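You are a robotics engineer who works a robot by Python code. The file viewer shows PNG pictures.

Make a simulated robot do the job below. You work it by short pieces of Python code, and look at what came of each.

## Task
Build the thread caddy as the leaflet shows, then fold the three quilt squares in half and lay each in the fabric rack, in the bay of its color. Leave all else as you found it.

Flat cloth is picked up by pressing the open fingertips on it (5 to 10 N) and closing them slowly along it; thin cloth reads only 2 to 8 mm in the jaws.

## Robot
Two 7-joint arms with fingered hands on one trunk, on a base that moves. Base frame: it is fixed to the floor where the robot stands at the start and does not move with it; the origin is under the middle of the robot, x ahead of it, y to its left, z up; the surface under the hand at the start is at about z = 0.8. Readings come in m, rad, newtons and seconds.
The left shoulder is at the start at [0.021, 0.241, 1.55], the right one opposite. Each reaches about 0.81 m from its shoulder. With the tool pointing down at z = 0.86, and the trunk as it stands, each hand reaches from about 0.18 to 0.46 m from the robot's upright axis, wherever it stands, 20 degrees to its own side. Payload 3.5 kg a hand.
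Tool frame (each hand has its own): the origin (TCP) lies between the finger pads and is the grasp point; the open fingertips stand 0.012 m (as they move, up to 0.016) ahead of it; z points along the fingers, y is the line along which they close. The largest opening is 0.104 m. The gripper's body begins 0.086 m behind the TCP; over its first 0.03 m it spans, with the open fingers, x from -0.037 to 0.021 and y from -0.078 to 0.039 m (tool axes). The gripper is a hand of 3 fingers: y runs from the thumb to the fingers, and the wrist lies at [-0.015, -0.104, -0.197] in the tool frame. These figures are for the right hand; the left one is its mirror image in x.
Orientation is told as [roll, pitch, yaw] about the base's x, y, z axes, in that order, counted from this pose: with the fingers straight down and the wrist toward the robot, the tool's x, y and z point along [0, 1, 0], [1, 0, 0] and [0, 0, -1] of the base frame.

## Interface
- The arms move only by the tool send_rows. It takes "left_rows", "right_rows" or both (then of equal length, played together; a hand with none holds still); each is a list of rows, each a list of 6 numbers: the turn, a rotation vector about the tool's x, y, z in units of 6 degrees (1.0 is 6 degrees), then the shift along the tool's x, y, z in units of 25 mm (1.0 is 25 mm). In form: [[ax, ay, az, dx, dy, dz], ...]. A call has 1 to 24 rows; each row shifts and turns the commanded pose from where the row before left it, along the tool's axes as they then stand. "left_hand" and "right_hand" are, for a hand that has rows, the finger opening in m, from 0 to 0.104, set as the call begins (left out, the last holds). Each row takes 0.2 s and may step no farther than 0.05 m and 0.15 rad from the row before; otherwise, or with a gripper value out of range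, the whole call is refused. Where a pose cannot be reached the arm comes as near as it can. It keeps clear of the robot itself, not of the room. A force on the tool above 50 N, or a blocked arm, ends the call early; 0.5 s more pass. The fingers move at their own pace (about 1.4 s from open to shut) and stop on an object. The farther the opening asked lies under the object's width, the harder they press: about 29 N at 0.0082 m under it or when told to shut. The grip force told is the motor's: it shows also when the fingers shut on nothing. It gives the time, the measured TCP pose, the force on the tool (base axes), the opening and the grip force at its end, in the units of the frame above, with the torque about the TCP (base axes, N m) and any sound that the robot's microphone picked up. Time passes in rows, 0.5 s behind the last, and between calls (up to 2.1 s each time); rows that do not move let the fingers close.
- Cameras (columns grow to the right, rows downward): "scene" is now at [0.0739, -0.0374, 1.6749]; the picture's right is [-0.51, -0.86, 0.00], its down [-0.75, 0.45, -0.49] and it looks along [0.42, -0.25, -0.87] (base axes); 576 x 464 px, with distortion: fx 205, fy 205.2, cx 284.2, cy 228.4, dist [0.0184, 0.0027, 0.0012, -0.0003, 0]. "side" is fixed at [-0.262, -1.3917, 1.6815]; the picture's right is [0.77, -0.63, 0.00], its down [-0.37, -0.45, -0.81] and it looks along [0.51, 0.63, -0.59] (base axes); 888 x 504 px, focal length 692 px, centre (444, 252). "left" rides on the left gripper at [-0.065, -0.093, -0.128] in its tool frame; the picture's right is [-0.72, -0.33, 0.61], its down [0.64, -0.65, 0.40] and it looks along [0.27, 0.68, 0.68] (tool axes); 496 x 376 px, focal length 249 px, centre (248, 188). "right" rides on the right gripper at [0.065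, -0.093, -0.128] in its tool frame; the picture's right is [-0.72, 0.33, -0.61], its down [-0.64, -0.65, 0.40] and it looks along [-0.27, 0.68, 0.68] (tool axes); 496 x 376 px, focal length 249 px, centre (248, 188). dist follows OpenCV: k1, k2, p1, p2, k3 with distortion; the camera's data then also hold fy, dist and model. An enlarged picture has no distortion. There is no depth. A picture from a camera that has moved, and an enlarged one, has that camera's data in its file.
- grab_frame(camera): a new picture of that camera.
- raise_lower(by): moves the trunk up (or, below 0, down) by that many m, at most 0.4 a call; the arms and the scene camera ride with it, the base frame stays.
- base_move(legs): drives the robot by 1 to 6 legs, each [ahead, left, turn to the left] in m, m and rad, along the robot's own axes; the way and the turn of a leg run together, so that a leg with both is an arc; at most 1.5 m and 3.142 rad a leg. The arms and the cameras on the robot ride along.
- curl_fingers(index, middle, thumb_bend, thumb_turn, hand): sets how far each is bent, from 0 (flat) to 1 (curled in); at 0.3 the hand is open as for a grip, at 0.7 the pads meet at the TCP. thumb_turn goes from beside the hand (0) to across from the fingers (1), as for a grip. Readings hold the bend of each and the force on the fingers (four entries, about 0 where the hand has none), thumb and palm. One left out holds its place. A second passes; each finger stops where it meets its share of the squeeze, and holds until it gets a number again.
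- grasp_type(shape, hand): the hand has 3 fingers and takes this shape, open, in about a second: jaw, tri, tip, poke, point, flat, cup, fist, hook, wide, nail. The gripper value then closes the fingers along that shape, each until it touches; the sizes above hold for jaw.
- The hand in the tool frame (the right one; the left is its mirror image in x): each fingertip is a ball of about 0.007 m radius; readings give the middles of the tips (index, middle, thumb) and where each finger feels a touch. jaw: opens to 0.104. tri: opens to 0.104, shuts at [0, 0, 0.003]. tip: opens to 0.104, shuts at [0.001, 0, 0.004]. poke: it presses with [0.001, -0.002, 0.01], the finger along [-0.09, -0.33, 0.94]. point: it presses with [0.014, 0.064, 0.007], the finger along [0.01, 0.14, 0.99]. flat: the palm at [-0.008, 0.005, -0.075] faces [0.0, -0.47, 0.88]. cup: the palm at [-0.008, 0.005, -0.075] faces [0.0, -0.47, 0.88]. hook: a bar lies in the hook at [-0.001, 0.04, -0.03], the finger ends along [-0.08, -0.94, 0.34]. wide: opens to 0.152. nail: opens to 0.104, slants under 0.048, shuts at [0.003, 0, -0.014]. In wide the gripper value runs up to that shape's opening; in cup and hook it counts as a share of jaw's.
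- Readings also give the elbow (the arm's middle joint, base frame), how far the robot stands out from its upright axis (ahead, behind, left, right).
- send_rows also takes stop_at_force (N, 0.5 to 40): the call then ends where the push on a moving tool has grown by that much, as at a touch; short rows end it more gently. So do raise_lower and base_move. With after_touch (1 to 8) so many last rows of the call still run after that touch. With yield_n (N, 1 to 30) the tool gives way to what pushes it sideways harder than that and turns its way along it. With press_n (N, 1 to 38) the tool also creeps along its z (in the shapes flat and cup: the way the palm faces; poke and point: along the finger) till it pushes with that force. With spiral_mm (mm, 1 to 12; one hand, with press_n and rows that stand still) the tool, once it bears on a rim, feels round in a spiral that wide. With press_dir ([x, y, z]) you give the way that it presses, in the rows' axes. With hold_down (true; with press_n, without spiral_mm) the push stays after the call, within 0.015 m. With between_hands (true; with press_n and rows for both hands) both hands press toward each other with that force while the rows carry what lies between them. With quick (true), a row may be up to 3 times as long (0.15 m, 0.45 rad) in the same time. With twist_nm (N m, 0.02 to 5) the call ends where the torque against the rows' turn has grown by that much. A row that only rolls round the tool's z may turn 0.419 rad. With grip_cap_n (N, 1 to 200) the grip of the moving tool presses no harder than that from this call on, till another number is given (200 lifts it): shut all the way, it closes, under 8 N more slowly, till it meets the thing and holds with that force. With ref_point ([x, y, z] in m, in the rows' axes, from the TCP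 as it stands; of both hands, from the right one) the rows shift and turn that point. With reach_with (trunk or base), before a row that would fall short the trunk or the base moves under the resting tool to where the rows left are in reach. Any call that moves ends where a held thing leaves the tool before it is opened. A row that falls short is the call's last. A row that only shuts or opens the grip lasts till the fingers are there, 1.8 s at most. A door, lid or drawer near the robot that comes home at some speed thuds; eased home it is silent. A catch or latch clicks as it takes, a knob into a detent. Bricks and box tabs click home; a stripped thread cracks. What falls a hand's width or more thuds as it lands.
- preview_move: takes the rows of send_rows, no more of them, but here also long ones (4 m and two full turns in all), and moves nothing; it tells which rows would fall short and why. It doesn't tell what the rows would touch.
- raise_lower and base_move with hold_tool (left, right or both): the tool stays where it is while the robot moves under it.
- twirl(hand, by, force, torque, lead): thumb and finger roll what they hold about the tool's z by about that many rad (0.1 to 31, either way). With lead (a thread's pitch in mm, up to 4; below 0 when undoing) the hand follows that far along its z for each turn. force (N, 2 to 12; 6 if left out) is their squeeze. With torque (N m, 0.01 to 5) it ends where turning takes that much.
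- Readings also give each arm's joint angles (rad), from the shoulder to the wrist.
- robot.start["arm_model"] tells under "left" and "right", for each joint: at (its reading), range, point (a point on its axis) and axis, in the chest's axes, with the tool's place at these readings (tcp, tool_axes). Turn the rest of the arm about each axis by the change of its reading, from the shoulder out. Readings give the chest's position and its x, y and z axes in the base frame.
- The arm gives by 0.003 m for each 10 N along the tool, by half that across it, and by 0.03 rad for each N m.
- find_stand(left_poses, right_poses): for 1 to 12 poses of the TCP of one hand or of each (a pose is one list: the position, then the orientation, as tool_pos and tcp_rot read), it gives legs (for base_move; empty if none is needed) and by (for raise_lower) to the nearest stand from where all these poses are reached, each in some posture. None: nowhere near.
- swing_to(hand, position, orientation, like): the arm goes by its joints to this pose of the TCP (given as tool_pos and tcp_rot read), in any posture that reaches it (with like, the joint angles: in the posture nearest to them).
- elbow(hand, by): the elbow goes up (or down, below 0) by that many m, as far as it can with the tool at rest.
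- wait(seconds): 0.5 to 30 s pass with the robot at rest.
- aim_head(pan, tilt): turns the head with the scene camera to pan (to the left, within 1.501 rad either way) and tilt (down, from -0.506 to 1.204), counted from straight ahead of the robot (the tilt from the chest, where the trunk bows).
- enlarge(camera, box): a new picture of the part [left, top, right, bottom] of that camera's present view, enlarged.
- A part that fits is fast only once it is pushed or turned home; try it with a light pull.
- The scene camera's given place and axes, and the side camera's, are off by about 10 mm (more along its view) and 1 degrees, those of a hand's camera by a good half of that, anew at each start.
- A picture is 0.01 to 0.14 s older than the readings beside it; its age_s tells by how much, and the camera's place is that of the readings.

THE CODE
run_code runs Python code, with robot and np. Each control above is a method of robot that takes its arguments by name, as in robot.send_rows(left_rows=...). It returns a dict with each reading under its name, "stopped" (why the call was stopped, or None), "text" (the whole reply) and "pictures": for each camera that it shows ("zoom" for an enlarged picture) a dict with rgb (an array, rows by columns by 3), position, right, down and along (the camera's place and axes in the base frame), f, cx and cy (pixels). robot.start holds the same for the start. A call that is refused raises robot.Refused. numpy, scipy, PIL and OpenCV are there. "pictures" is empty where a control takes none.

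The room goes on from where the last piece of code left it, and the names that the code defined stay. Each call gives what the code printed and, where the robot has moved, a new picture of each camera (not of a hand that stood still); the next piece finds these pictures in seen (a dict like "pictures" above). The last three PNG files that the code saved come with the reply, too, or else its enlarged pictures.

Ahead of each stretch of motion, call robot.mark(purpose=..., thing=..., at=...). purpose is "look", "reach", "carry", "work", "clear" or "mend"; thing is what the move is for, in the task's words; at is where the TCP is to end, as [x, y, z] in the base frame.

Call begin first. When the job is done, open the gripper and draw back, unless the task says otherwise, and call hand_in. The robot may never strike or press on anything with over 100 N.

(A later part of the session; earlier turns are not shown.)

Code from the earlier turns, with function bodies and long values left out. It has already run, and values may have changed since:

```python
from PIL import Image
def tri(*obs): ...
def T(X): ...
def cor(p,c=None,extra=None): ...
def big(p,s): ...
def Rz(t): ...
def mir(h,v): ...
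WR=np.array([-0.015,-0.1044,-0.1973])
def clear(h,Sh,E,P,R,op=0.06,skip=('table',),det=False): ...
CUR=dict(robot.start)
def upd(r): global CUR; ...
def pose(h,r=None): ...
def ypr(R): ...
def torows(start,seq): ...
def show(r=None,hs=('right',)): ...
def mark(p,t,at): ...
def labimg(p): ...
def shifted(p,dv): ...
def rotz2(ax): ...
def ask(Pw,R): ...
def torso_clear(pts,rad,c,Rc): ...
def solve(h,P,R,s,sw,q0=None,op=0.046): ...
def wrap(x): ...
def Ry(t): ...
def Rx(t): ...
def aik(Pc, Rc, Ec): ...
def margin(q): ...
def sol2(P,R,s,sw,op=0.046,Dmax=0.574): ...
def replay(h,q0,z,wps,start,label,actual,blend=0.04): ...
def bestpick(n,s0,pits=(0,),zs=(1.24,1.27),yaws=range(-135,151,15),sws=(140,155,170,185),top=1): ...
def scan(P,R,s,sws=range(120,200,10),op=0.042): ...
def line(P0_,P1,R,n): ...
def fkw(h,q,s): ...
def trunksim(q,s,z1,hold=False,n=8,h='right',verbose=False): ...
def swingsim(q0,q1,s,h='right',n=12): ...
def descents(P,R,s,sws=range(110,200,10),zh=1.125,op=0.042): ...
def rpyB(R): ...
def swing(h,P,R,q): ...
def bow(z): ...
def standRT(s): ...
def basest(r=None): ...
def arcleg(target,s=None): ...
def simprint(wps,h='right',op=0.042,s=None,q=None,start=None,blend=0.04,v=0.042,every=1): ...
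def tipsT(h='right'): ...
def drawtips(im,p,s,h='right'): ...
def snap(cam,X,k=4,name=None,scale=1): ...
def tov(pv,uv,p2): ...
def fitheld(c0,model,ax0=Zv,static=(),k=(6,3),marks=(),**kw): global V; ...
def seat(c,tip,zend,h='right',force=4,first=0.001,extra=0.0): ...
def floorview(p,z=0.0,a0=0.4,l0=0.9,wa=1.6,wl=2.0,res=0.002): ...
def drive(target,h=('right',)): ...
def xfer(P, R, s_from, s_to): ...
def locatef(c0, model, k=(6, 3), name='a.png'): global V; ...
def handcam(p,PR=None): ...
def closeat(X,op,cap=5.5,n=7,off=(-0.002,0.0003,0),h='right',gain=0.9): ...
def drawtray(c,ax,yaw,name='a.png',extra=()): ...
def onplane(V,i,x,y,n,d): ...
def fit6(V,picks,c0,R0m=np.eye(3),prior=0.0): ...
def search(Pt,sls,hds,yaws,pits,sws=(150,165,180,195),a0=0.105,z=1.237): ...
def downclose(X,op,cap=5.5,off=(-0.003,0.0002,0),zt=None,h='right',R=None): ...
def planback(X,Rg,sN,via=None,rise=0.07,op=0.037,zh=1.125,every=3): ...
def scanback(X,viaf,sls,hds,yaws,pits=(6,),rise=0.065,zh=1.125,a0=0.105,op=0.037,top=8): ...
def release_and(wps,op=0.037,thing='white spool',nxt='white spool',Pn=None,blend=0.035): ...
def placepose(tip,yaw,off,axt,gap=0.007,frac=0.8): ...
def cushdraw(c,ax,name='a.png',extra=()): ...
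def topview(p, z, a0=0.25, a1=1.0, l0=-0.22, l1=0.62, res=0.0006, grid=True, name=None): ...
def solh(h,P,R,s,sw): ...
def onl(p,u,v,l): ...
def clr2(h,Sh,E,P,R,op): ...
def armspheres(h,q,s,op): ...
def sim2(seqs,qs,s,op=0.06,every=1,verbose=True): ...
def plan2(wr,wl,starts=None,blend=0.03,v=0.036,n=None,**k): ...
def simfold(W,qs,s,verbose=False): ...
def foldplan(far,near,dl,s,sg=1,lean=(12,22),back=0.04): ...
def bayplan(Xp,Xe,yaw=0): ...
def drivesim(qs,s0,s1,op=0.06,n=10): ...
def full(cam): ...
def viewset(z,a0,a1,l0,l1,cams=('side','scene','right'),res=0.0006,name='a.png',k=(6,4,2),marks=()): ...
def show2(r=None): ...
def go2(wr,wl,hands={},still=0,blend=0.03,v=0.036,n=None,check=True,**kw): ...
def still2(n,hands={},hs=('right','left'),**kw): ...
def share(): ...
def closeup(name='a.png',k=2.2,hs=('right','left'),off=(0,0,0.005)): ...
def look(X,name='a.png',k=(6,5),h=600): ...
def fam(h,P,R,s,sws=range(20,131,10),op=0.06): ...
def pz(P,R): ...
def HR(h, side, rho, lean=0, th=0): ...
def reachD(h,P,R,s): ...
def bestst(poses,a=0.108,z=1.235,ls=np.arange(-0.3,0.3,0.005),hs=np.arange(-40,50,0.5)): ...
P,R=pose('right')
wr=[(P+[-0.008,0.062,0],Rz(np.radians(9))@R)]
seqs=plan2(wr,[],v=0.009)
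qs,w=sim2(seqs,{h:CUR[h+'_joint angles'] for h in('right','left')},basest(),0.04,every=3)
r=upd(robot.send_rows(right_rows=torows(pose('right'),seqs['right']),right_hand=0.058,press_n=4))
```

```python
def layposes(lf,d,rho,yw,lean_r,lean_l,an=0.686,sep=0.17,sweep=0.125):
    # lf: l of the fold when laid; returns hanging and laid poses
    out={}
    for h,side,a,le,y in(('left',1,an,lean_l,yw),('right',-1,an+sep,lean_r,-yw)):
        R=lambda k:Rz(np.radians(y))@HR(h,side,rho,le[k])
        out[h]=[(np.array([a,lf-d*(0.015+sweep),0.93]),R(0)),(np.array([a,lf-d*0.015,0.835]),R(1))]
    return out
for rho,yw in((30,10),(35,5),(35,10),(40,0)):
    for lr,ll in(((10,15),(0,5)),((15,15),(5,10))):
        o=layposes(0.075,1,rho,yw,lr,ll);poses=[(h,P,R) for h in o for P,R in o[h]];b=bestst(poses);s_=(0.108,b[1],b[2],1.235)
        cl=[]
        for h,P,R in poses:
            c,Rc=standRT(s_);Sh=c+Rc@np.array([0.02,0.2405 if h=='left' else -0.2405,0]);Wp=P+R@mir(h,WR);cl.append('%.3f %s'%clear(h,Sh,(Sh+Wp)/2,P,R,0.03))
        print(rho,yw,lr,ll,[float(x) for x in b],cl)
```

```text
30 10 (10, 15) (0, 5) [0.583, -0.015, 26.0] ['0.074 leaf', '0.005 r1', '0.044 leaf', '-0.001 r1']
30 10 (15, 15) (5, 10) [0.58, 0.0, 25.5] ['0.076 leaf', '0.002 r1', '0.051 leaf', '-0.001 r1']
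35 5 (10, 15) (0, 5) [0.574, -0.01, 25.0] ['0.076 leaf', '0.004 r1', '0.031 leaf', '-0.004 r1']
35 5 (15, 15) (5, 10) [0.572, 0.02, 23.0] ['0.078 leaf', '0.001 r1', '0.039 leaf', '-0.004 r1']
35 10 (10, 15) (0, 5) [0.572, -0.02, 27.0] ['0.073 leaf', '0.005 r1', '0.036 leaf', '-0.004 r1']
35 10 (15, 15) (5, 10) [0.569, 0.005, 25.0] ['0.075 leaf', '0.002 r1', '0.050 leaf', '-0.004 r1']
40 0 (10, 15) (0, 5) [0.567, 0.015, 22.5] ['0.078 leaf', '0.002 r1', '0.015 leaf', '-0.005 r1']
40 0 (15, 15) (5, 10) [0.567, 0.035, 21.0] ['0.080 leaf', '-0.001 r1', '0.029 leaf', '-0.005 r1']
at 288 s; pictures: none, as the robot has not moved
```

```python
RHO=35
sB=(0.108,-0.005,24.0,1.235)
o=layposes(0.06,1,RHO,8,(15,15),(5,8));print(bestst([(h,P,R) for h in o for P,R in o[h]]))
def fam(h,P,R,s,sws=range(0,131,15),op=0.05):
    c,Rc=standRT(s)
    for sw in sws:
        for q in solh(h,P,R,s,sw):
            X,rad,_,_,pts=armspheres(h,q,s,op);cl=clear(h,pts[1],pts[3],P,R,op)
            if q[2]<0.5: print('  ',sw,q.round(2),'%.3f %s'%cl,'tor%.2f'%torso_clear(X[:-3],rad[:-3],c,Rc),'E',pts[3].round(2))
print('R pick');fam('right',np.array([0.545,0.15,0.82]),HR('right',-1,RHO),sB)
print('R bay');fam('right',*o['right'][1],sB)
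print('L pick');fam('left',np.array([0.38,0.15,0.82]),HR('left',1,RHO),sB)
print('L bay');fam('left',*o['left'][1],sB)
```

```text
(np.float64(0.571), np.float64(-0.01), np.float64(24.5))
R pick
   0 [ 0.1  -0.05 -0.47  1.86 -0.01 -1.02 -0.91] 0.066 tray tor-0.00 E [ 0.27 -0.16  0.93]
   15 [ 0.21  0.12 -0.64  1.86  0.01 -1.02 -0.66] 0.014 tray tor0.05 E [ 0.32 -0.2   0.94]
   30 [ 0.35  0.27 -0.83  1.86  0.02 -1.02 -0.41] -0.012 tray tor0.08 E [ 0.36 -0.22  0.95]
   45 [ 0.52  0.39 -1.05  1.86  0.04 -1.01 -0.15] -0.003 tray tor0.11 E [ 0.41 -0.23  0.97]
   60 [ 0.73  0.46 -1.31  1.86  0.05 -1.01  0.1 ] 0.010 cush tor0.12 E [ 0.46 -0.23  1.01]
   75 [ 0.95  0.49 -1.58  1.86  0.05 -0.99  0.36] 0.048 cush tor0.12 E [ 0.5  -0.22  1.05]
   90 [ 1.18  0.46 -1.85  1.86  0.06 -0.98  0.62] 0.076 rf tor0.12 E [ 0.52 -0.2   1.09]
   105 [ 1.38  0.38 -2.1   1.86  0.06 -0.97  0.88] 0.076 rf tor0.12 E [ 0.54 -0.17  1.13]
   120 [ 1.55  0.26 -2.32  1.86  0.06 -0.96  1.14] 0.076 rf tor0.12 E [ 0.55 -0.14  1.18]
R bay
   0 [ 1.01  0.02  0.01  0.61  0.16 -0.87 -1.38] -0.005 r1 tor0.11 E [ 0.49 -0.1   1.07]
   15 [ 1.02  0.09 -0.24  0.61  0.34 -0.85 -1.27] -0.005 r1 tor0.12 E [ 0.5  -0.12  1.07]
   30 [ 1.05  0.16 -0.49  0.61  0.52 -0.81 -1.17] -0.005 r1 tor0.12 E [ 0.51 -0.13  1.08]
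   30 [ 1.05  0.16 -0.49  0.61 -2.62  0.81  1.97] -0.005 r1 tor0.12 E [ 0.51 -0.13  1.08]
   45 [ 1.09  0.23 -0.75  0.61  0.71 -0.77 -1.08] -0.005 r1 tor0.13 E [ 0.52 -0.14  1.09]
   45 [ 1.09  0.23 -0.75  0.61 -2.43  0.77  2.06] -0.005 r1 tor0.13 E [ 0.52 -0.14  1.09]
   60 [ 1.15  0.27 -1.02  0.61  0.89 -0.71 -1.  ] -0.005 r1 tor0.14 E [ 0.52 -0.15  1.1 ]
   60 [ 1.15  0.27 -1.02  0.61 -2.25  0.71  2.14] -0.005 r1 tor0.14 E [ 0.52 -0.15  1.1 ]
   75 [ 1.22  0.3  -1.29  0.61  1.09 -0.64 -0.93] -0.005 r1 tor0.14 E [ 0.53 -0.15  1.11]
   75 [ 1.22  0.3  -1.29  0.61 -2.05  0.64  2.22] -0.005 r1 tor0.14 E [ 0.53 -0.15  1.11]
   90 [ 1.3   0.31 -1.56  0.61  1.29 -0.57 -0.87] -0.005 r1 tor0.15 E [ 0.54 -0.15  1.13]
   90 [ 1.3   0.31 -1.56  0.61 -1.85  0.57  2.27] -0.005 r1 tor0.15 E [ 0.54 -0.15  1.13]
   105 [ 1.38  0.3  -1.84  0.61  1.52 -0.49 -0.85] -0.005 r1 tor0.15 E [ 0.54 -0.15  1.14]
   105 [ 1.38  0.3  -1.84  0.61 -1.62  0.49  2.3 ] -0.005 r1 tor0.15 E [ 0.54 -0.15  1.14]
   120 [ 1.45  0.27 -2.11  0.61  1.78 -0.4  -0.86] -0.005 r1 tor0.14 E [ 0.54 -0.14  1.15]
   120 [ 1.45  0.27 -2.11  0.61 -1.36  0.4   2.28] -0.005 r1 tor0.14 E [ 0.54 -0.14  1.15]
L pick
   0 [-0.17  0.06 -0.3   2.15  0.69 -1.4  -1.85] 0.146 table tor0.02 E [0.01 0.22 0.94]
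   0 [-0.17  0.06 -0.3   2.15 -2.45  1.4   1.29] 0.146 table tor0.02 E [0.01 0.22 0.94]
   15 [-0.09  0.26 -0.46  2.15  0.76 -1.24 -1.67] 0.146 table tor0.07 E [0.01 0.28 0.94]
   15 [-0.09  0.26 -0.46  2.15 -2.39  1.24  1.47] 0.146 table tor0.07 E [0.01 0.28 0.94]
   30 [ 0.03  0.45 -0.64  2.15  0.79 -1.07 -1.48] 0.148 table tor0.08 E [0.02 0.34 0.95]
   30 [ 0.03  0.45 -0.64  2.15 -2.35  1.07  1.66] 0.148 table tor0.08 E [0.02 0.34 0.95]
   45 [ 0.21  0.61 -0.87  2.15  0.79 -0.91 -1.28] 0.151 table tor0.08 E [0.04 0.4  0.98]
   45 [ 0.21  0.61 -0.87  2.15 -2.35  0.91  1.86] 0.151 table tor0.08 E [0.04 0.4  0.98]
   60 [ 0.45  0.73 -1.16  2.15  0.74 -0.74 -1.05] 0.152 table tor0.08 E [0.07 0.44 1.01]
   60 [ 0.45  0.73 -1.16  2.15 -2.4   0.74  2.09] 0.152 table tor0.08 E [0.07 0.44 1.01]
   75 [ 0.75  0.79 -1.5   2.15  0.61 -0.59 -0.75] 0.152 table tor0.08 E [0.11 0.47 1.05]
   75 [ 0.75  0.79 -1.5   2.15 -2.53  0.59  2.39] 0.152 table tor0.08 E [0.11 0.47 1.05]
   90 [ 1.06  0.76 -1.86  2.15  0.36 -0.48 -0.33] 0.152 table tor0.08 E [0.16 0.49 1.09]
   105 [ 1.32  0.67 -2.17  2.15 -0.01 -0.43  0.21] 0.152 table tor0.08 E [0.2  0.48 1.13]
   120 [ 1.52  0.52 -2.42  2.15 -0.38 -0.48  0.74] 0.152 table tor0.08 E [0.25 0.47 1.17]
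   120 [ 1.52  0.52 -2.42  2.15  2.76  0.48 -2.4 ] 0.152 table tor0.08 E [0.25 0.47 1.17]
L bay
   30 [ 0.92 -0.3  -0.83  0.65  1.16 -0.67 -1.7 ] 0.006 r1 tor0.03 E [0.31 0.23 1.05]
   30 [ 0.92 -0.3  -0.83  0.65 -1.98  0.67  1.44] 0.006 r1 tor0.03 E [0.31 0.23 1.05]
   45 [ 0.99 -0.25 -1.06  0.65  1.37 -0.59 -1.66] 0.006 r1 tor0.04 E [0.31 0.24 1.06]
   45 [ 0.99 -0.25 -1.06  0.65 -1.77  0.59  1.48] 0.006 r1 tor0.04 E [0.31 0.24 1.06]
   60 [ 1.06 -0.22 -1.29  0.65  1.61 -0.51 -1.65] 0.006 r1 tor0.05 E [0.32 0.25 1.07]
   60 [ 1.06 -0.22 -1.29  0.65 -1.53  0.51  1.49] 0.006 r1 tor0.05 E [0.32 0.25 1.07]
   75 [ 1.14 -0.21 -1.53  0.65  1.89 -0.42 -1.68] 0.006 r1 tor0.06 E [0.33 0.26 1.09]
   75 [ 1.14 -0.21 -1.53  0.65 -1.25  0.42  1.46] 0.006 r1 tor0.06 E [0.33 0.26 1.09]
   90 [ 1.22 -0.21 -1.76  0.65  2.24 -0.35 -1.79] 0.006 r1 tor0.06 E [0.33 0.26 1.1 ]
   90 [ 1.22 -0.21 -1.76  0.65 -0.9   0.35  1.35] 0.006 r1 tor0.06 E [0.33 0.26 1.1 ]
   105 [ 1.3  -0.24 -1.99  0.65  2.69 -0.29 -2.  ] 0.006 r1 tor0.06 E [0.34 0.26 1.12]
   105 [ 1.3  -0.24 -1.99  0.65 -0.45  0.29  1.14] 0.006 r1 tor0.06 E [0.34 0.26 1.12]
   120 [ 1.37 -0.28 -2.22  0.65  0.09  0.28  0.83] 0.006 r1 tor0.06 E [0.35 0.25 1.13]
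at 288 s; pictures: none, as the robot has not moved
```

```python
s0=basest();sB=(0.106,-0.02,25.0,s0[3])
Hr=(np.array([0.545,0.15,0.895]),HR('right',-1,RHO));Hl=(np.array([0.38,0.16,0.895]),HR('left',1,RHO))
pr=xfer(*Hr,sB,s0);pl=xfer(*Hl,sB,s0);print(pr[0],ypr(pr[1]),pl[0],ypr(pl[1]))
P,R=pose('right')
wr=[(P+[0,0,0.035],R),(P+[-0.01,0.03,0.075],Rz(np.radians(50))@R),pr];wl=[(pl[0]+[0,0.05,0.03],pl[1]),pl]
seqs=plan2(wr,wl,v=0.036)
qs,w=sim2(seqs,{h:CUR[h+'_joint angles'] for h in('right','left')},s0,0.05,every=2);print(w,len(seqs['right']))
drivesim(qs,s0,sB,0.05,5)
```

```text
[0.4556 0.255  0.895 ] [109.8268   0.     -35.    ] [0.297  0.2084 0.895 ] [-70.1732   0.      35.    ]
r [0.522 0.208 0.83 ] [ 9. -0.  0.] [ 1.   0.4 -1.4  1.7  0.3 -1.7  1.9] sw67 e0.000 0.065 rf tor0.14 | l [0.327 0.308 0.943] [-91.   0.   1.] [ 1.3  0.5 -1.3  1.5  1.8 -1.5 -1.4] sw72 e0.000 0.300 table tor0.17 | arms 0.044
r [0.52  0.215 0.857] [20. -0.  0.] [ 1.1  0.4 -1.4  1.8  0.4 -1.7  1.7] sw70 e0.000 0.079 rf tor0.15 | l [0.322 0.301 0.94 ] [-87.   1.   6.] [ 1.2  0.6 -1.2  1.7  1.8 -1.4 -1.4] sw72 e0.000 0.299 table tor0.18 | arms 0.038
r [0.517 0.223 0.869] [35. -0.  0.] [ 1.1  0.5 -1.5  1.8  0.4 -1.5  1.5] sw73 e0.000 0.086 rf tor0.16 | l [0.317 0.293 0.937] [-84.   1.  12.] [ 1.2  0.7 -1.2  1.8  1.7 -1.3 -1.3] sw72 e0.000 0.297 table tor0.18 | arms 0.043
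r [0.514 0.232 0.88 ] [49. -0.  0.] [ 1.2  0.5 -1.5  1.9  0.5 -1.3  1.3] sw76 e0.000 0.095 rf tor0.17 | l [0.313 0.285 0.935] [-81.   2.  17.] [ 1.1  0.8 -1.2  2.   1.6 -1.2 -1.3] sw73 e0.000 0.293 table tor0.17 | arms 0.057
r [0.508 0.239 0.889] [62. -1. -2.] [ 1.2  0.6 -1.5  1.9  0.5 -1.2  1.1] sw79 e0.000 0.104 leaf tor0.17 | l [0.308 0.277 0.932] [-78.   2.  23.] [ 1.1  0.8 -1.2  2.1  1.5 -1.  -1.2] sw74 e0.000 0.287 table tor0.15 | arms 0.067
r [0.495 0.243 0.89 ] [ 74.  -4. -10.] [ 1.3  0.5 -1.6  1.9  0.5 -1.2  1. ] sw81 e0.000 0.111 leaf tor0.16 | l [0.303 0.269 0.929] [-74.   1.  28.] [ 1.   0.9 -1.2  2.2  1.4 -0.9 -1.2] sw75 e0.000 0.281 table tor0.14 | arms 0.058
r [0.482 0.247 0.892] [ 86.  -4. -19.] [ 1.3  0.5 -1.7  2.   0.4 -1.2  0.9] sw84 e0.000 0.118 leaf tor0.14 | l [0.298 0.26  0.925] [-71.   0.  33.] [ 0.9  1.  -1.2  2.3  1.2 -0.8 -1.1] sw76 e0.000 0.274 table tor0.13 | arms 0.056
r [0.469 0.251 0.893] [ 98.  -3. -27.] [ 1.3  0.5 -1.8  2.   0.3 -1.1  0.7] sw86 e0.000 0.126 leaf tor0.13 | l [0.297 0.234 0.911] [-70.   0.  35.] [ 0.8  0.9 -1.2  2.3  1.  -0.8 -1. ] sw73 e0.000 0.260 table tor0.10 | arms 0.048
r [0.458 0.254 0.895] [108.  -1. -34.] [ 1.4  0.5 -1.8  2.   0.3 -1.1  0.6] sw89 e0.000 0.134 leaf tor0.12 | l [0.297 0.212 0.897] [-70.   0.  35.] [ 0.8  0.9 -1.3  2.3  0.9 -0.8 -0.9] sw70 e0.000 0.247 table tor0.09 | arms 0.043
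r [0.456 0.255 0.895] [110.  -0. -35.] [ 1.4  0.5 -1.8  2.   0.3 -1.1  0.6] sw89 e0.000 0.135 leaf tor0.11 | l [0.297 0.208 0.895] [-70.   0.  35.] [ 0.7  0.9 -1.3  2.3  0.9 -0.8 -0.9] sw69 e0.000 0.245 white tor0.08 | arms 0.043
{'err': 0.0, 'clr': 0.065, 'torso': 0.084, 'arms': 0.038, 'margin': 0.186, 'q6': 0.757, 'D': 0.458} 18
[ 0.1   -0.054 44.827  1.235] r [0.46 0.25 0.89] 0.135 leaf | l [0.3  0.21 0.9 ] 0.245 white |  legs 0.260
[ 0.1   -0.047 40.861  1.235] r [0.48 0.24 0.89] 0.123 leaf | l [0.31 0.2  0.9 ] 0.238 table |  legs 0.255
[ 0.101 -0.04  36.896  1.235] r [0.5  0.22 0.89] 0.117 leaf | l [0.33 0.19 0.9 ] 0.232 table |  legs 0.250
[ 0.102 -0.033 32.931  1.235] r [0.51 0.2  0.89] 0.115 leaf | l [0.35 0.18 0.9 ] 0.229 table |  legs 0.246
[ 0.104 -0.027 28.965  1.235] r [0.53 0.17 0.89] 0.109 rf | l [0.36 0.17 0.9 ] 0.227 table |  legs 0.242
[ 0.106 -0.02  25.     1.235] r [0.54 0.15 0.89] 0.095 rf | l [0.38 0.16 0.9 ] 0.227 table |  legs 0.239
at 288 s; pictures: none, as the robot has not moved
```

```python
mark('mend','blue quilt square',Hr[0])
r=go2(wr,wl,hands={'right':0.05,'left':0.05},v=0.036)
r=drive(sB[:3],h=('right','left'))
look(np.array([0.46,0.17,0.82]),'a.png',k=(5,4))
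viewset(0.805,0.30,0.62,0.05,0.35,cams=('side','scene','right'),name='b.png',k=(6,4,2),res=0.00055)
```

```text
{'err': 0.0, 'clr': 0.061, 'torso': 0.084, 'arms': 0.037, 'margin': 0.186, 'q6': 0.757, 'D': 0.458}
t 291.8 stopped None heard None
right [0.4549 0.2548 0.8939] [110.    0.3 -35.5] F [-0.1 -0.5  0. ] mean [0] op 0.049 grip 0.1 q [ 1.36  0.47 -1.83  2.01  0.25 -1.11  0.6 ]
    fingers [0.0, 0.0, 0.0, 0.0, 0.1, 0.0] [[0.0058, 0.0323, 0.0036], [-0.0106, 0.0321, 0.0042], [-0.0001, -0.0336, 0.0033]] None
left [0.297  0.2075 0.8965] [-70.2  -0.1  35.1] F [ 0.3 -0.5  0.3] mean [0] op 0.0495 grip 0.1 q [ 0.73  0.85 -1.24  2.33  0.86 -0.8  -0.88]
    fingers [0.1, 0.1, 0.1, 0.0, 0.1, 0.0] [[-0.006, 0.0319, 0.0035], [0.0108, 0.0317, 0.0042], [0.0002, -0.0327, 0.0034]] None
   miss {'right': array([-0.6, -0.2, -1.1]), 'left': array([ 0.1, -0.9,  1.5])}
t 293.4 stopped None stand [ 0.1403 -0.004  25.0855  1.2362]
right P [0.5438 0.1503 0.8941] ypr [ 90.    0.3 -35.3] F [ 0.4  0.3 -0.4] op 0.049 grip 0.1 
   q [1.361, 0.469, -1.834, 2.014, 0.251, -1.108, 0.604] E [ 0.5495 -0.201   1.1376] sw 89 D 0.36 clr (np.float64(0.09518185846036842), 'rf')
   fingers [0.0, 0.0, 0.1, 0.0, 0.1, 0.0] [[0.0058, 0.0323, 0.0036], [-0.0106, 0.0321, 0.0042], [-0.0001, -0.0336, 0.0033]]
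left P [0.3806 0.1591 0.8951] ypr [-90.    0.   35.1] F [0.9 0.1 0.2] op 0.0495 grip 0.1 
   q [0.728, 0.853, -1.244, 2.334, 0.866, -0.798, -0.881] E [0.0873 0.4663 1.0599] sw -68 D 0.283 clr (np.float64(0.22679963454854232), 'table')
   fingers [0.0, 0.1, 0.1, 0.0, 0.0, 0.0] [[-0.006, 0.0319, 0.0035], [0.0108, 0.0317, 0.0042], [0.0002, -0.0327, 0.0034]]
   base [ 0.1071 -0.0195 25.0855  1.2362]
at 293 s; pictures: scene, right, left, side, a.png, b.png
```

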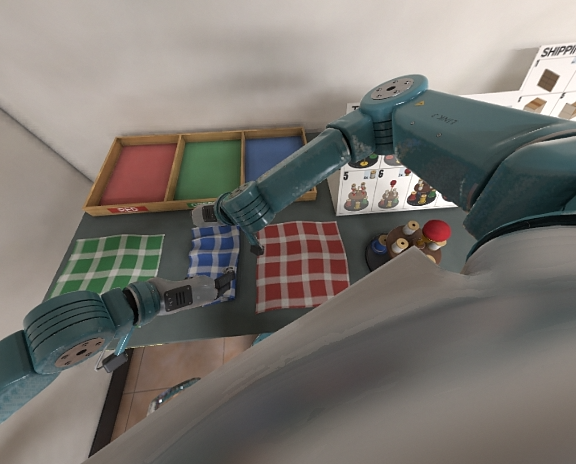

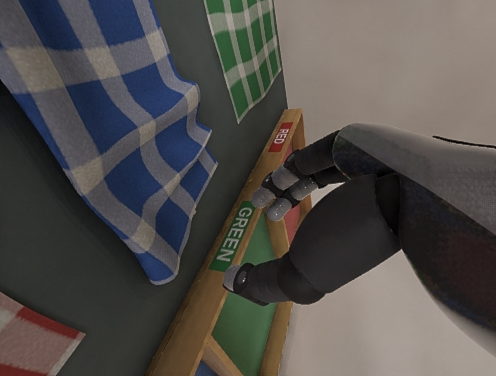

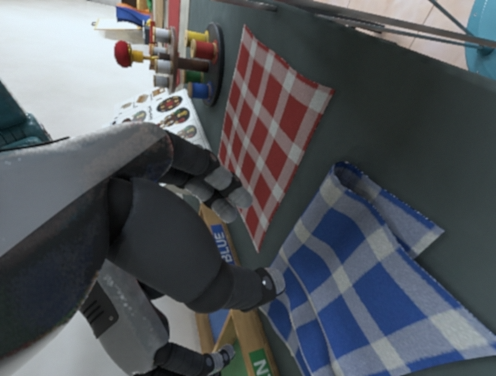

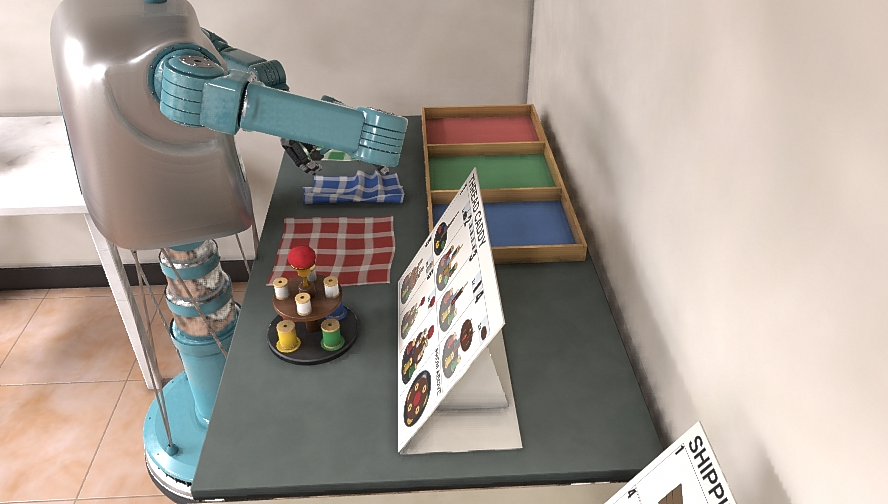

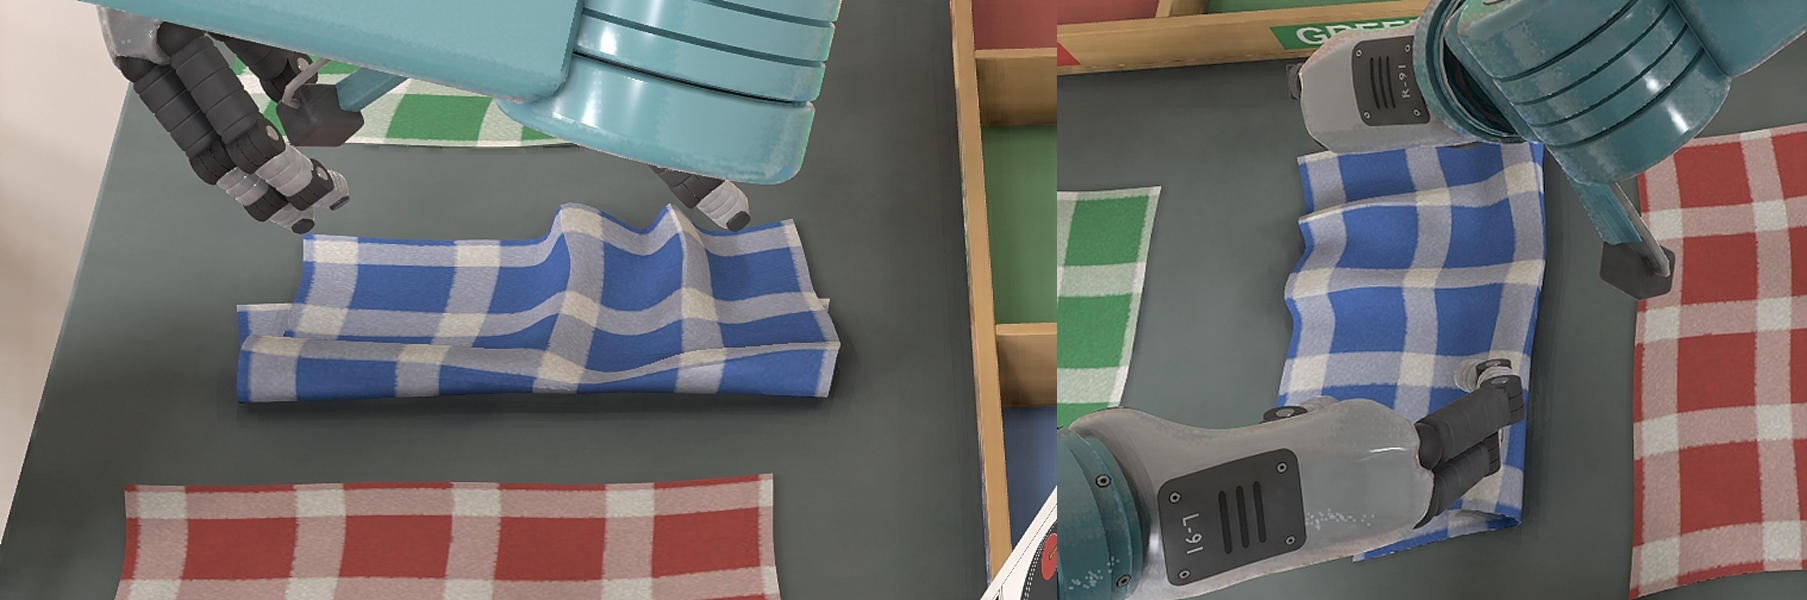

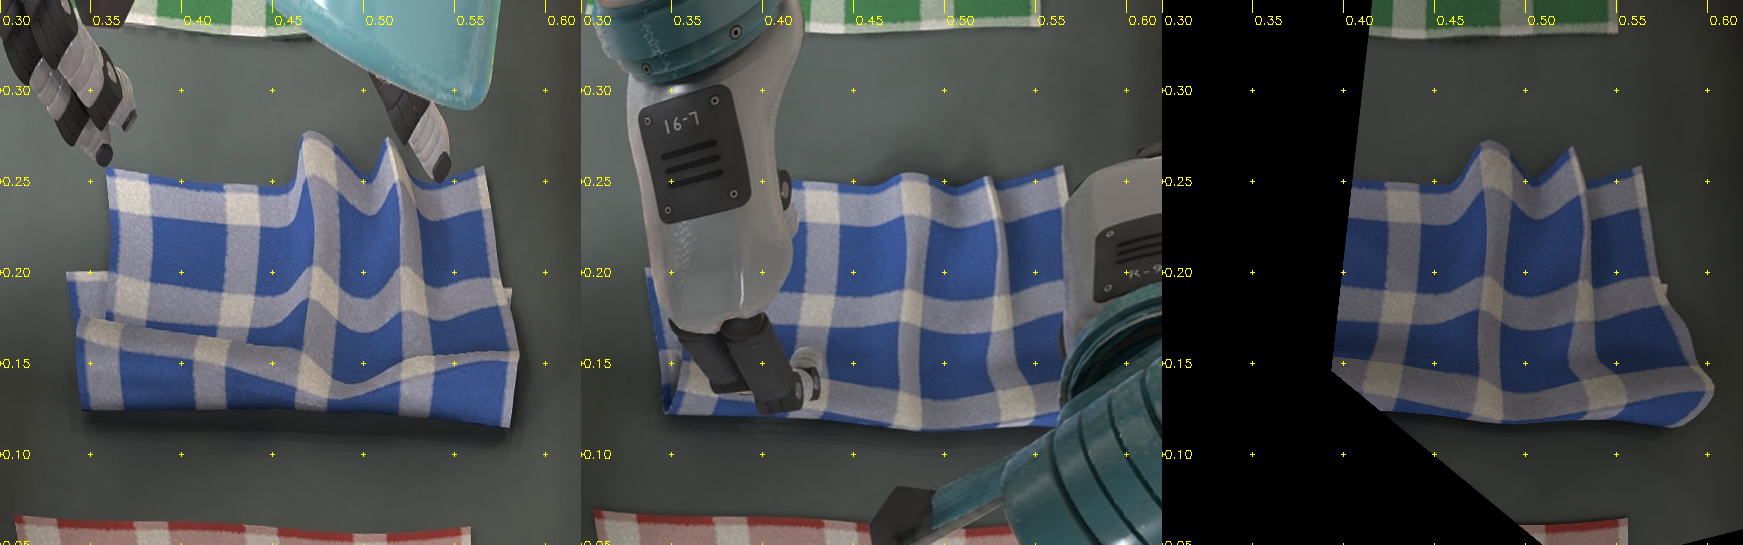

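```python
pS=cor(snap('side',np.array([0.46,0.15,0.82]),7));pC=cor(snap('scene',np.array([0.46,0.16,0.82]),5));pL=cor(snap('left',np.array([0.385,0.15,0.82]),2.0));pR=cor(snap('right',np.array([0.54,0.14,0.82]),2.0))
Image.fromarray(big(pS,1.5)).save('a.png');Image.fromarray(big(pC,2)).save('b.png');Image.fromarray(np.hstack([big(pL,2),big(pR,2)])).save('c.png')
```

```text
at 293 s; pictures: a.png, b.png, c.png
```

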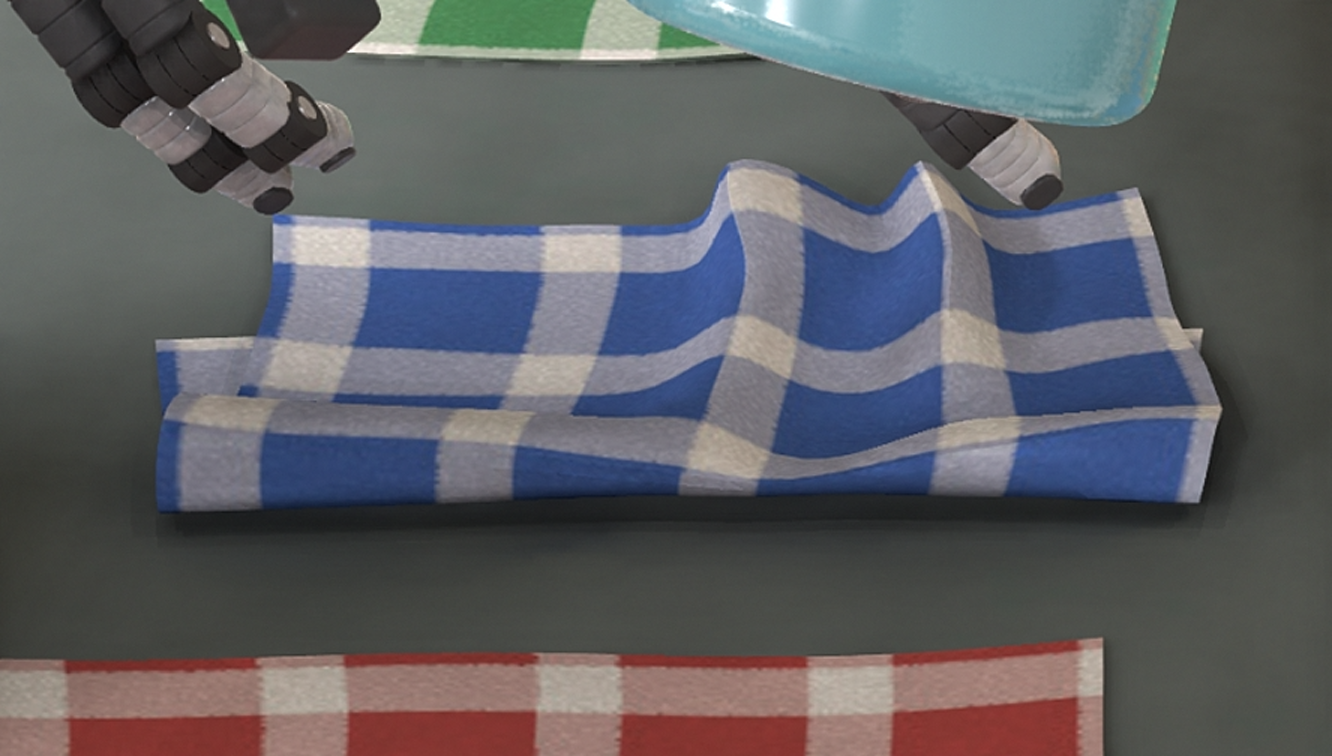

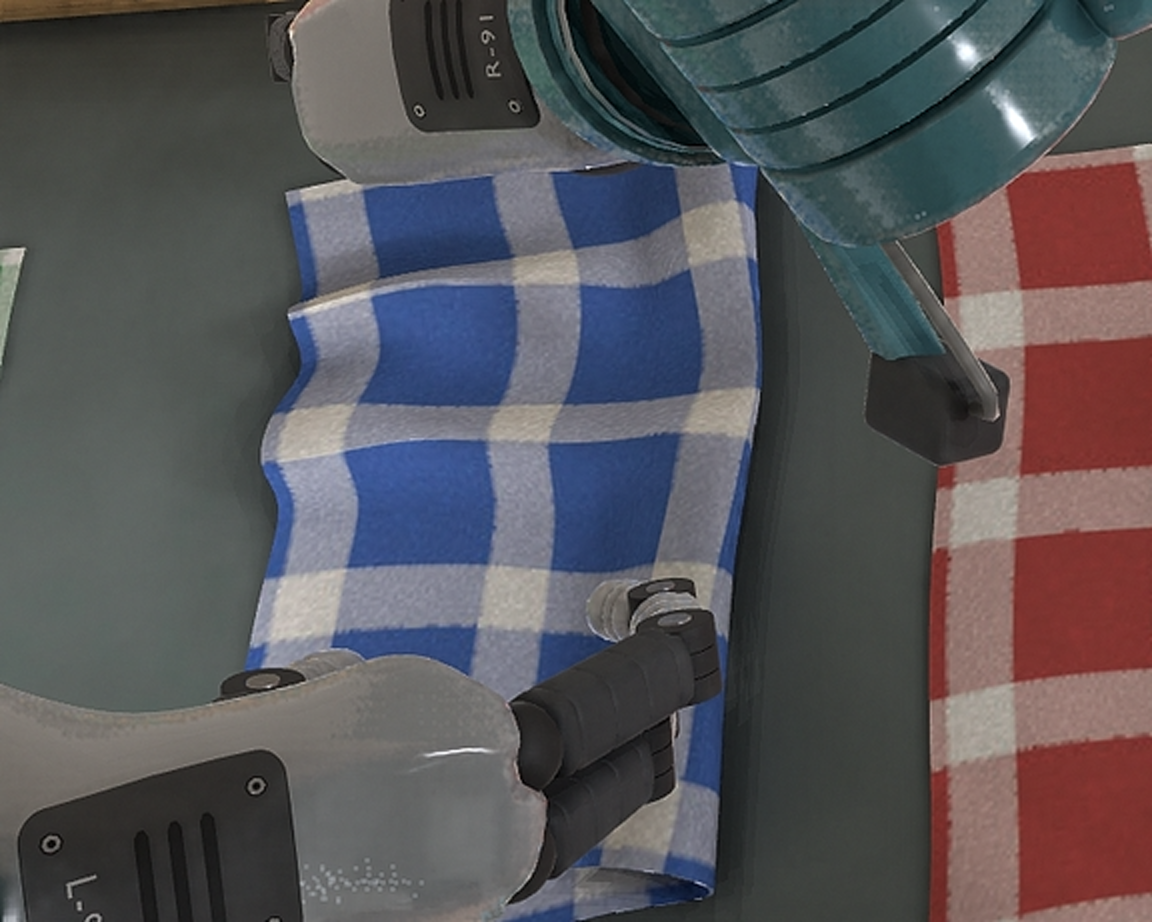

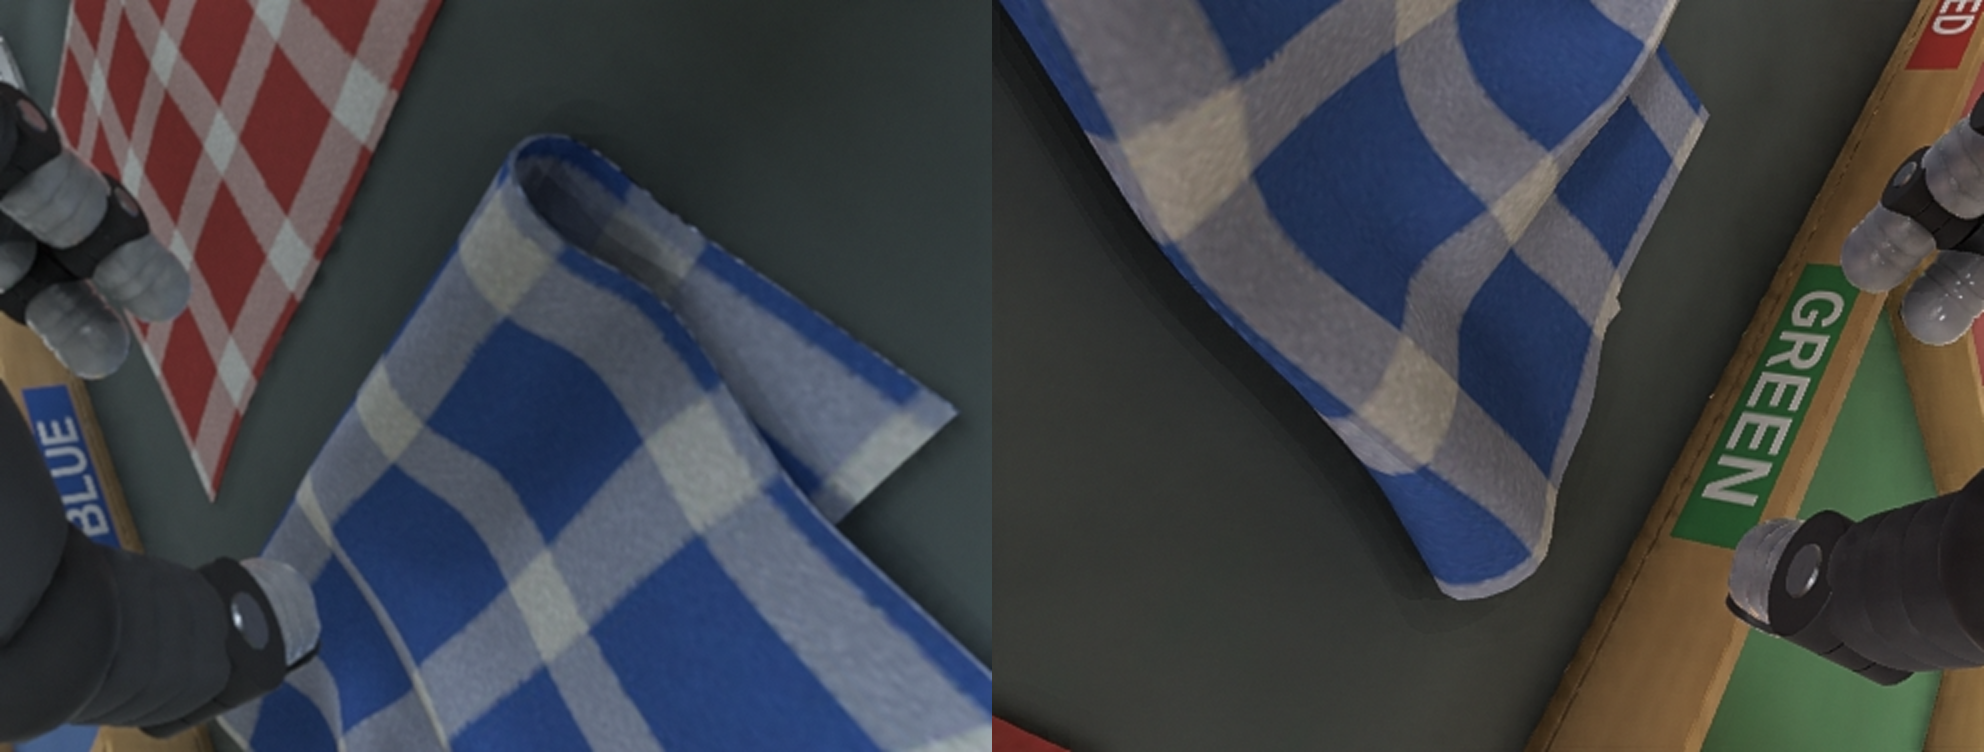

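```python
def t3(n,*obs):
    X,e=tri(*[(p,u/k,v/k) for p,k,u,v in obs]);print(n,T(X).round(4),np.round(e,4));return T(X)
t3('1 inner near',(pL,2,560,247),(pC,2,603,845),(pS,1.5,200,395))
t3('1 inner far',(pL,2,508,316),(pS,1.5,280,401))
t3('1 outer far',(pL,2,458,245),(pC,2,688,785),(pS,1.5,262,432))
t3('1 outer near',(pL,2,500,192),(pC,2,670,858),(pS,1.5,178,420))
t3('2 inner near',(pL,2,425,425),(pS,1.5,458,408))
t3('2 inner far',(pL,2,395,463),(pS,1.5,532,411),(pC,2,657,565))
t3('stripe2 1 inner far',(pL,2,640,440),(pS,1.5,330,395))
t3('4 inner near',(pR,2,410,333),(pC,2,690,268),(pS,1.5,942,425))
t3('4 inner far',(pR,2,465,382),(pC,2,680,212),(pS,1.5,1018,417))
t3('4 outer near',(pR,2,363,410),(pC,2,745,258),(pS,1.5,938,452))
t3('4 outer far',(pR,2,433,462),(pC,2,740,203),(pS,1.5,1018,440))
t3('end outer',(pR,2,553,562),(pS,1.5,1221,410))
t3('end turn',(pR,2,462,598),(pS,1.5,1198,502))
t3('near turn',(pL,2,540,137),(pS,1.5,159,510),(pC,2,712,893))
t3('stripe2 4 inner far',(pR,2,518,243),(pC,2,578,250),(pS,1.5,1003,372))
```

```text
1 inner near [0.3548 0.1476 0.8203] [0.0017 0.0022 0.0013]
1 inner far [0.3725 0.1468 0.82  ] [0.0006 0.0006]
1 outer far [0.3701 0.1272 0.8222] [0.0011 0.0016 0.0011]
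1 outer near [0.3518 0.131  0.8237] [0.0017 0.0019 0.0013]
2 inner near [0.4126 0.1427 0.8189] [0.0002 0.0002]
2 inner far [0.4302 0.1389 0.8185] [0.0015 0.0012 0.0019]
stripe2 1 inner far [0.3794 0.1753 0.804 ] [0.0005 0.0005]
4 inner near [0.5219 0.133  0.8163] [0.0011 0.0011 0.0005]
4 inner far [0.5397 0.1364 0.8162] [0.0013 0.0012 0.0005]
4 outer near [0.5218 0.1162 0.8197] [0.0012 0.0011 0.0003]
4 outer far [0.5397 0.1184 0.8211] [0.002  0.0017 0.0005]
end outer [0.5857 0.1282 0.8206] [0.0003 0.0003]
end turn [0.5807 0.1138 0.8071] [0.0014 0.0014]
near turn [0.3461 0.1217 0.8077] [0.0012 0.0006 0.0008]
stripe2 4 inner far [0.5346 0.169  0.8084] [0.0019 0.0015 0.0007]
at 293 s; pictures: none, as the robot has not moved
```

```python
def tipsw(h):
    P,R=pose(h);return np.array([P+R@np.array(t) for t in CUR[h+'_fingertips']])
gr=(np.array([0.5455,0.1375,0.8185]),HR('right',-1,RHO,-4.8));gl=(np.array([0.3785,0.146,0.8185]),HR('left',1,RHO,4.8))
mark('mend','blue quilt square',gr[0])
r=go2([(gr[0]+[0,0,0.03],gr[1]),gr],[(gl[0]+[0,0,0.03],gl[1]),gl],hands={'right':0.037,'left':0.035},v=0.018)
r=still2(4,press_n=5.5);share()
for h in('right','left'): print(h,tipsw(h).round(4))
closeup('a.png',k=2.0);look(np.array([0.46,0.15,0.81]),'b.png',k=(6,4.5))
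```

```text
{'err': 0.0, 'clr': 0.076, 'torso': 0.083, 'arms': 0.038, 'margin': 0.21, 'q6': 0.526, 'D': 0.392}
t 294.9 stopped None heard None
right [0.5444 0.1377 0.8172] [ 90.1  -4.8 -34.9] F [-0.1  0.5  0.3] mean [0] op 0.0358 grip 0.0 q [ 1.15  0.51 -1.87  1.87 -0.08 -0.93  0.74]
    fingers [0.0, 0.0, 0.1, 0.0, 0.1, 0.0] [[0.0062, 0.0251, 0.0044], [-0.0106, 0.0252, 0.0045], [0.0002, -0.0273, 0.0038]] None
left [0.3788 0.144  0.8193] [-90.   -4.9  35. ] F [ 0.4 -0.3  1.6] mean [0] op 0.0332 grip 0.1 q [ 0.62  0.81 -1.34  2.1   0.89 -0.53 -1.06]
    fingers [0.1, 0.0, 0.1, 0.0, 0.1, 0.0] [[-0.0066, 0.0243, 0.0039], [0.0109, 0.0247, 0.0038], [0.0002, -0.0247, 0.0036]] None
   miss {'right': array([-1.1,  0.2, -1.3]), 'left': array([ 0.3, -2. ,  0.8])}
t 296.0 stopped None heard None
right [0.5466 0.1388 0.8141] [ 90.   -4.8 -35.1] F [-1.7 -1.5  5.5] mean [-1.1  0.1  2.5] op 0.0359 grip 0.0 q [ 1.15  0.5  -1.86  1.85 -0.08 -0.92  0.74]
    fingers [0.0, 0.1, 0.1, 0.1, 4.8, 0.0] [[0.0062, 0.0251, 0.0044], [-0.0106, 0.0252, 0.0045], [-0.0012, -0.0267, 0.0034]] [None, None, [0.002, -0.0315, 0.0123]]
left [0.3811 0.1439 0.8159] [-89.9  -4.8  35. ] F [-2.2 -0.4  2.6] mean [-0.5  0.2  1. ] op 0.0333 grip 0.1 q [ 0.63  0.79 -1.35  2.08  0.9  -0.52 -1.07]
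    fingers [0.1, 0.0, 0.0, 0.1, 0.1, 0.0] [[-0.0066, 0.0243, 0.0039], [0.0109, 0.0247, 0.0038], [0.0003, -0.0252, 0.0031]] None
right F tool [-1.9 -1.  -5.5] M tool [ 0.133  0.011 -0.043] centre of pressure x,y [ 0.0019 -0.024 ]
left F tool [-0.3  0.6 -3.4] M tool [ 0.069 -0.023  0.046] centre of pressure x,y [-0.0067 -0.0204]
right [[0.5441 0.1644 0.809 ]
 [0.5579 0.1637 0.8186]
 [0.5495 0.1124 0.8098]]
left [[0.378  0.1191 0.811 ]
 [0.3922 0.1195 0.8211]
 [0.3831 0.1688 0.8115]]
at 296 s; pictures: scene, right, left, side, a.png, b.png
```

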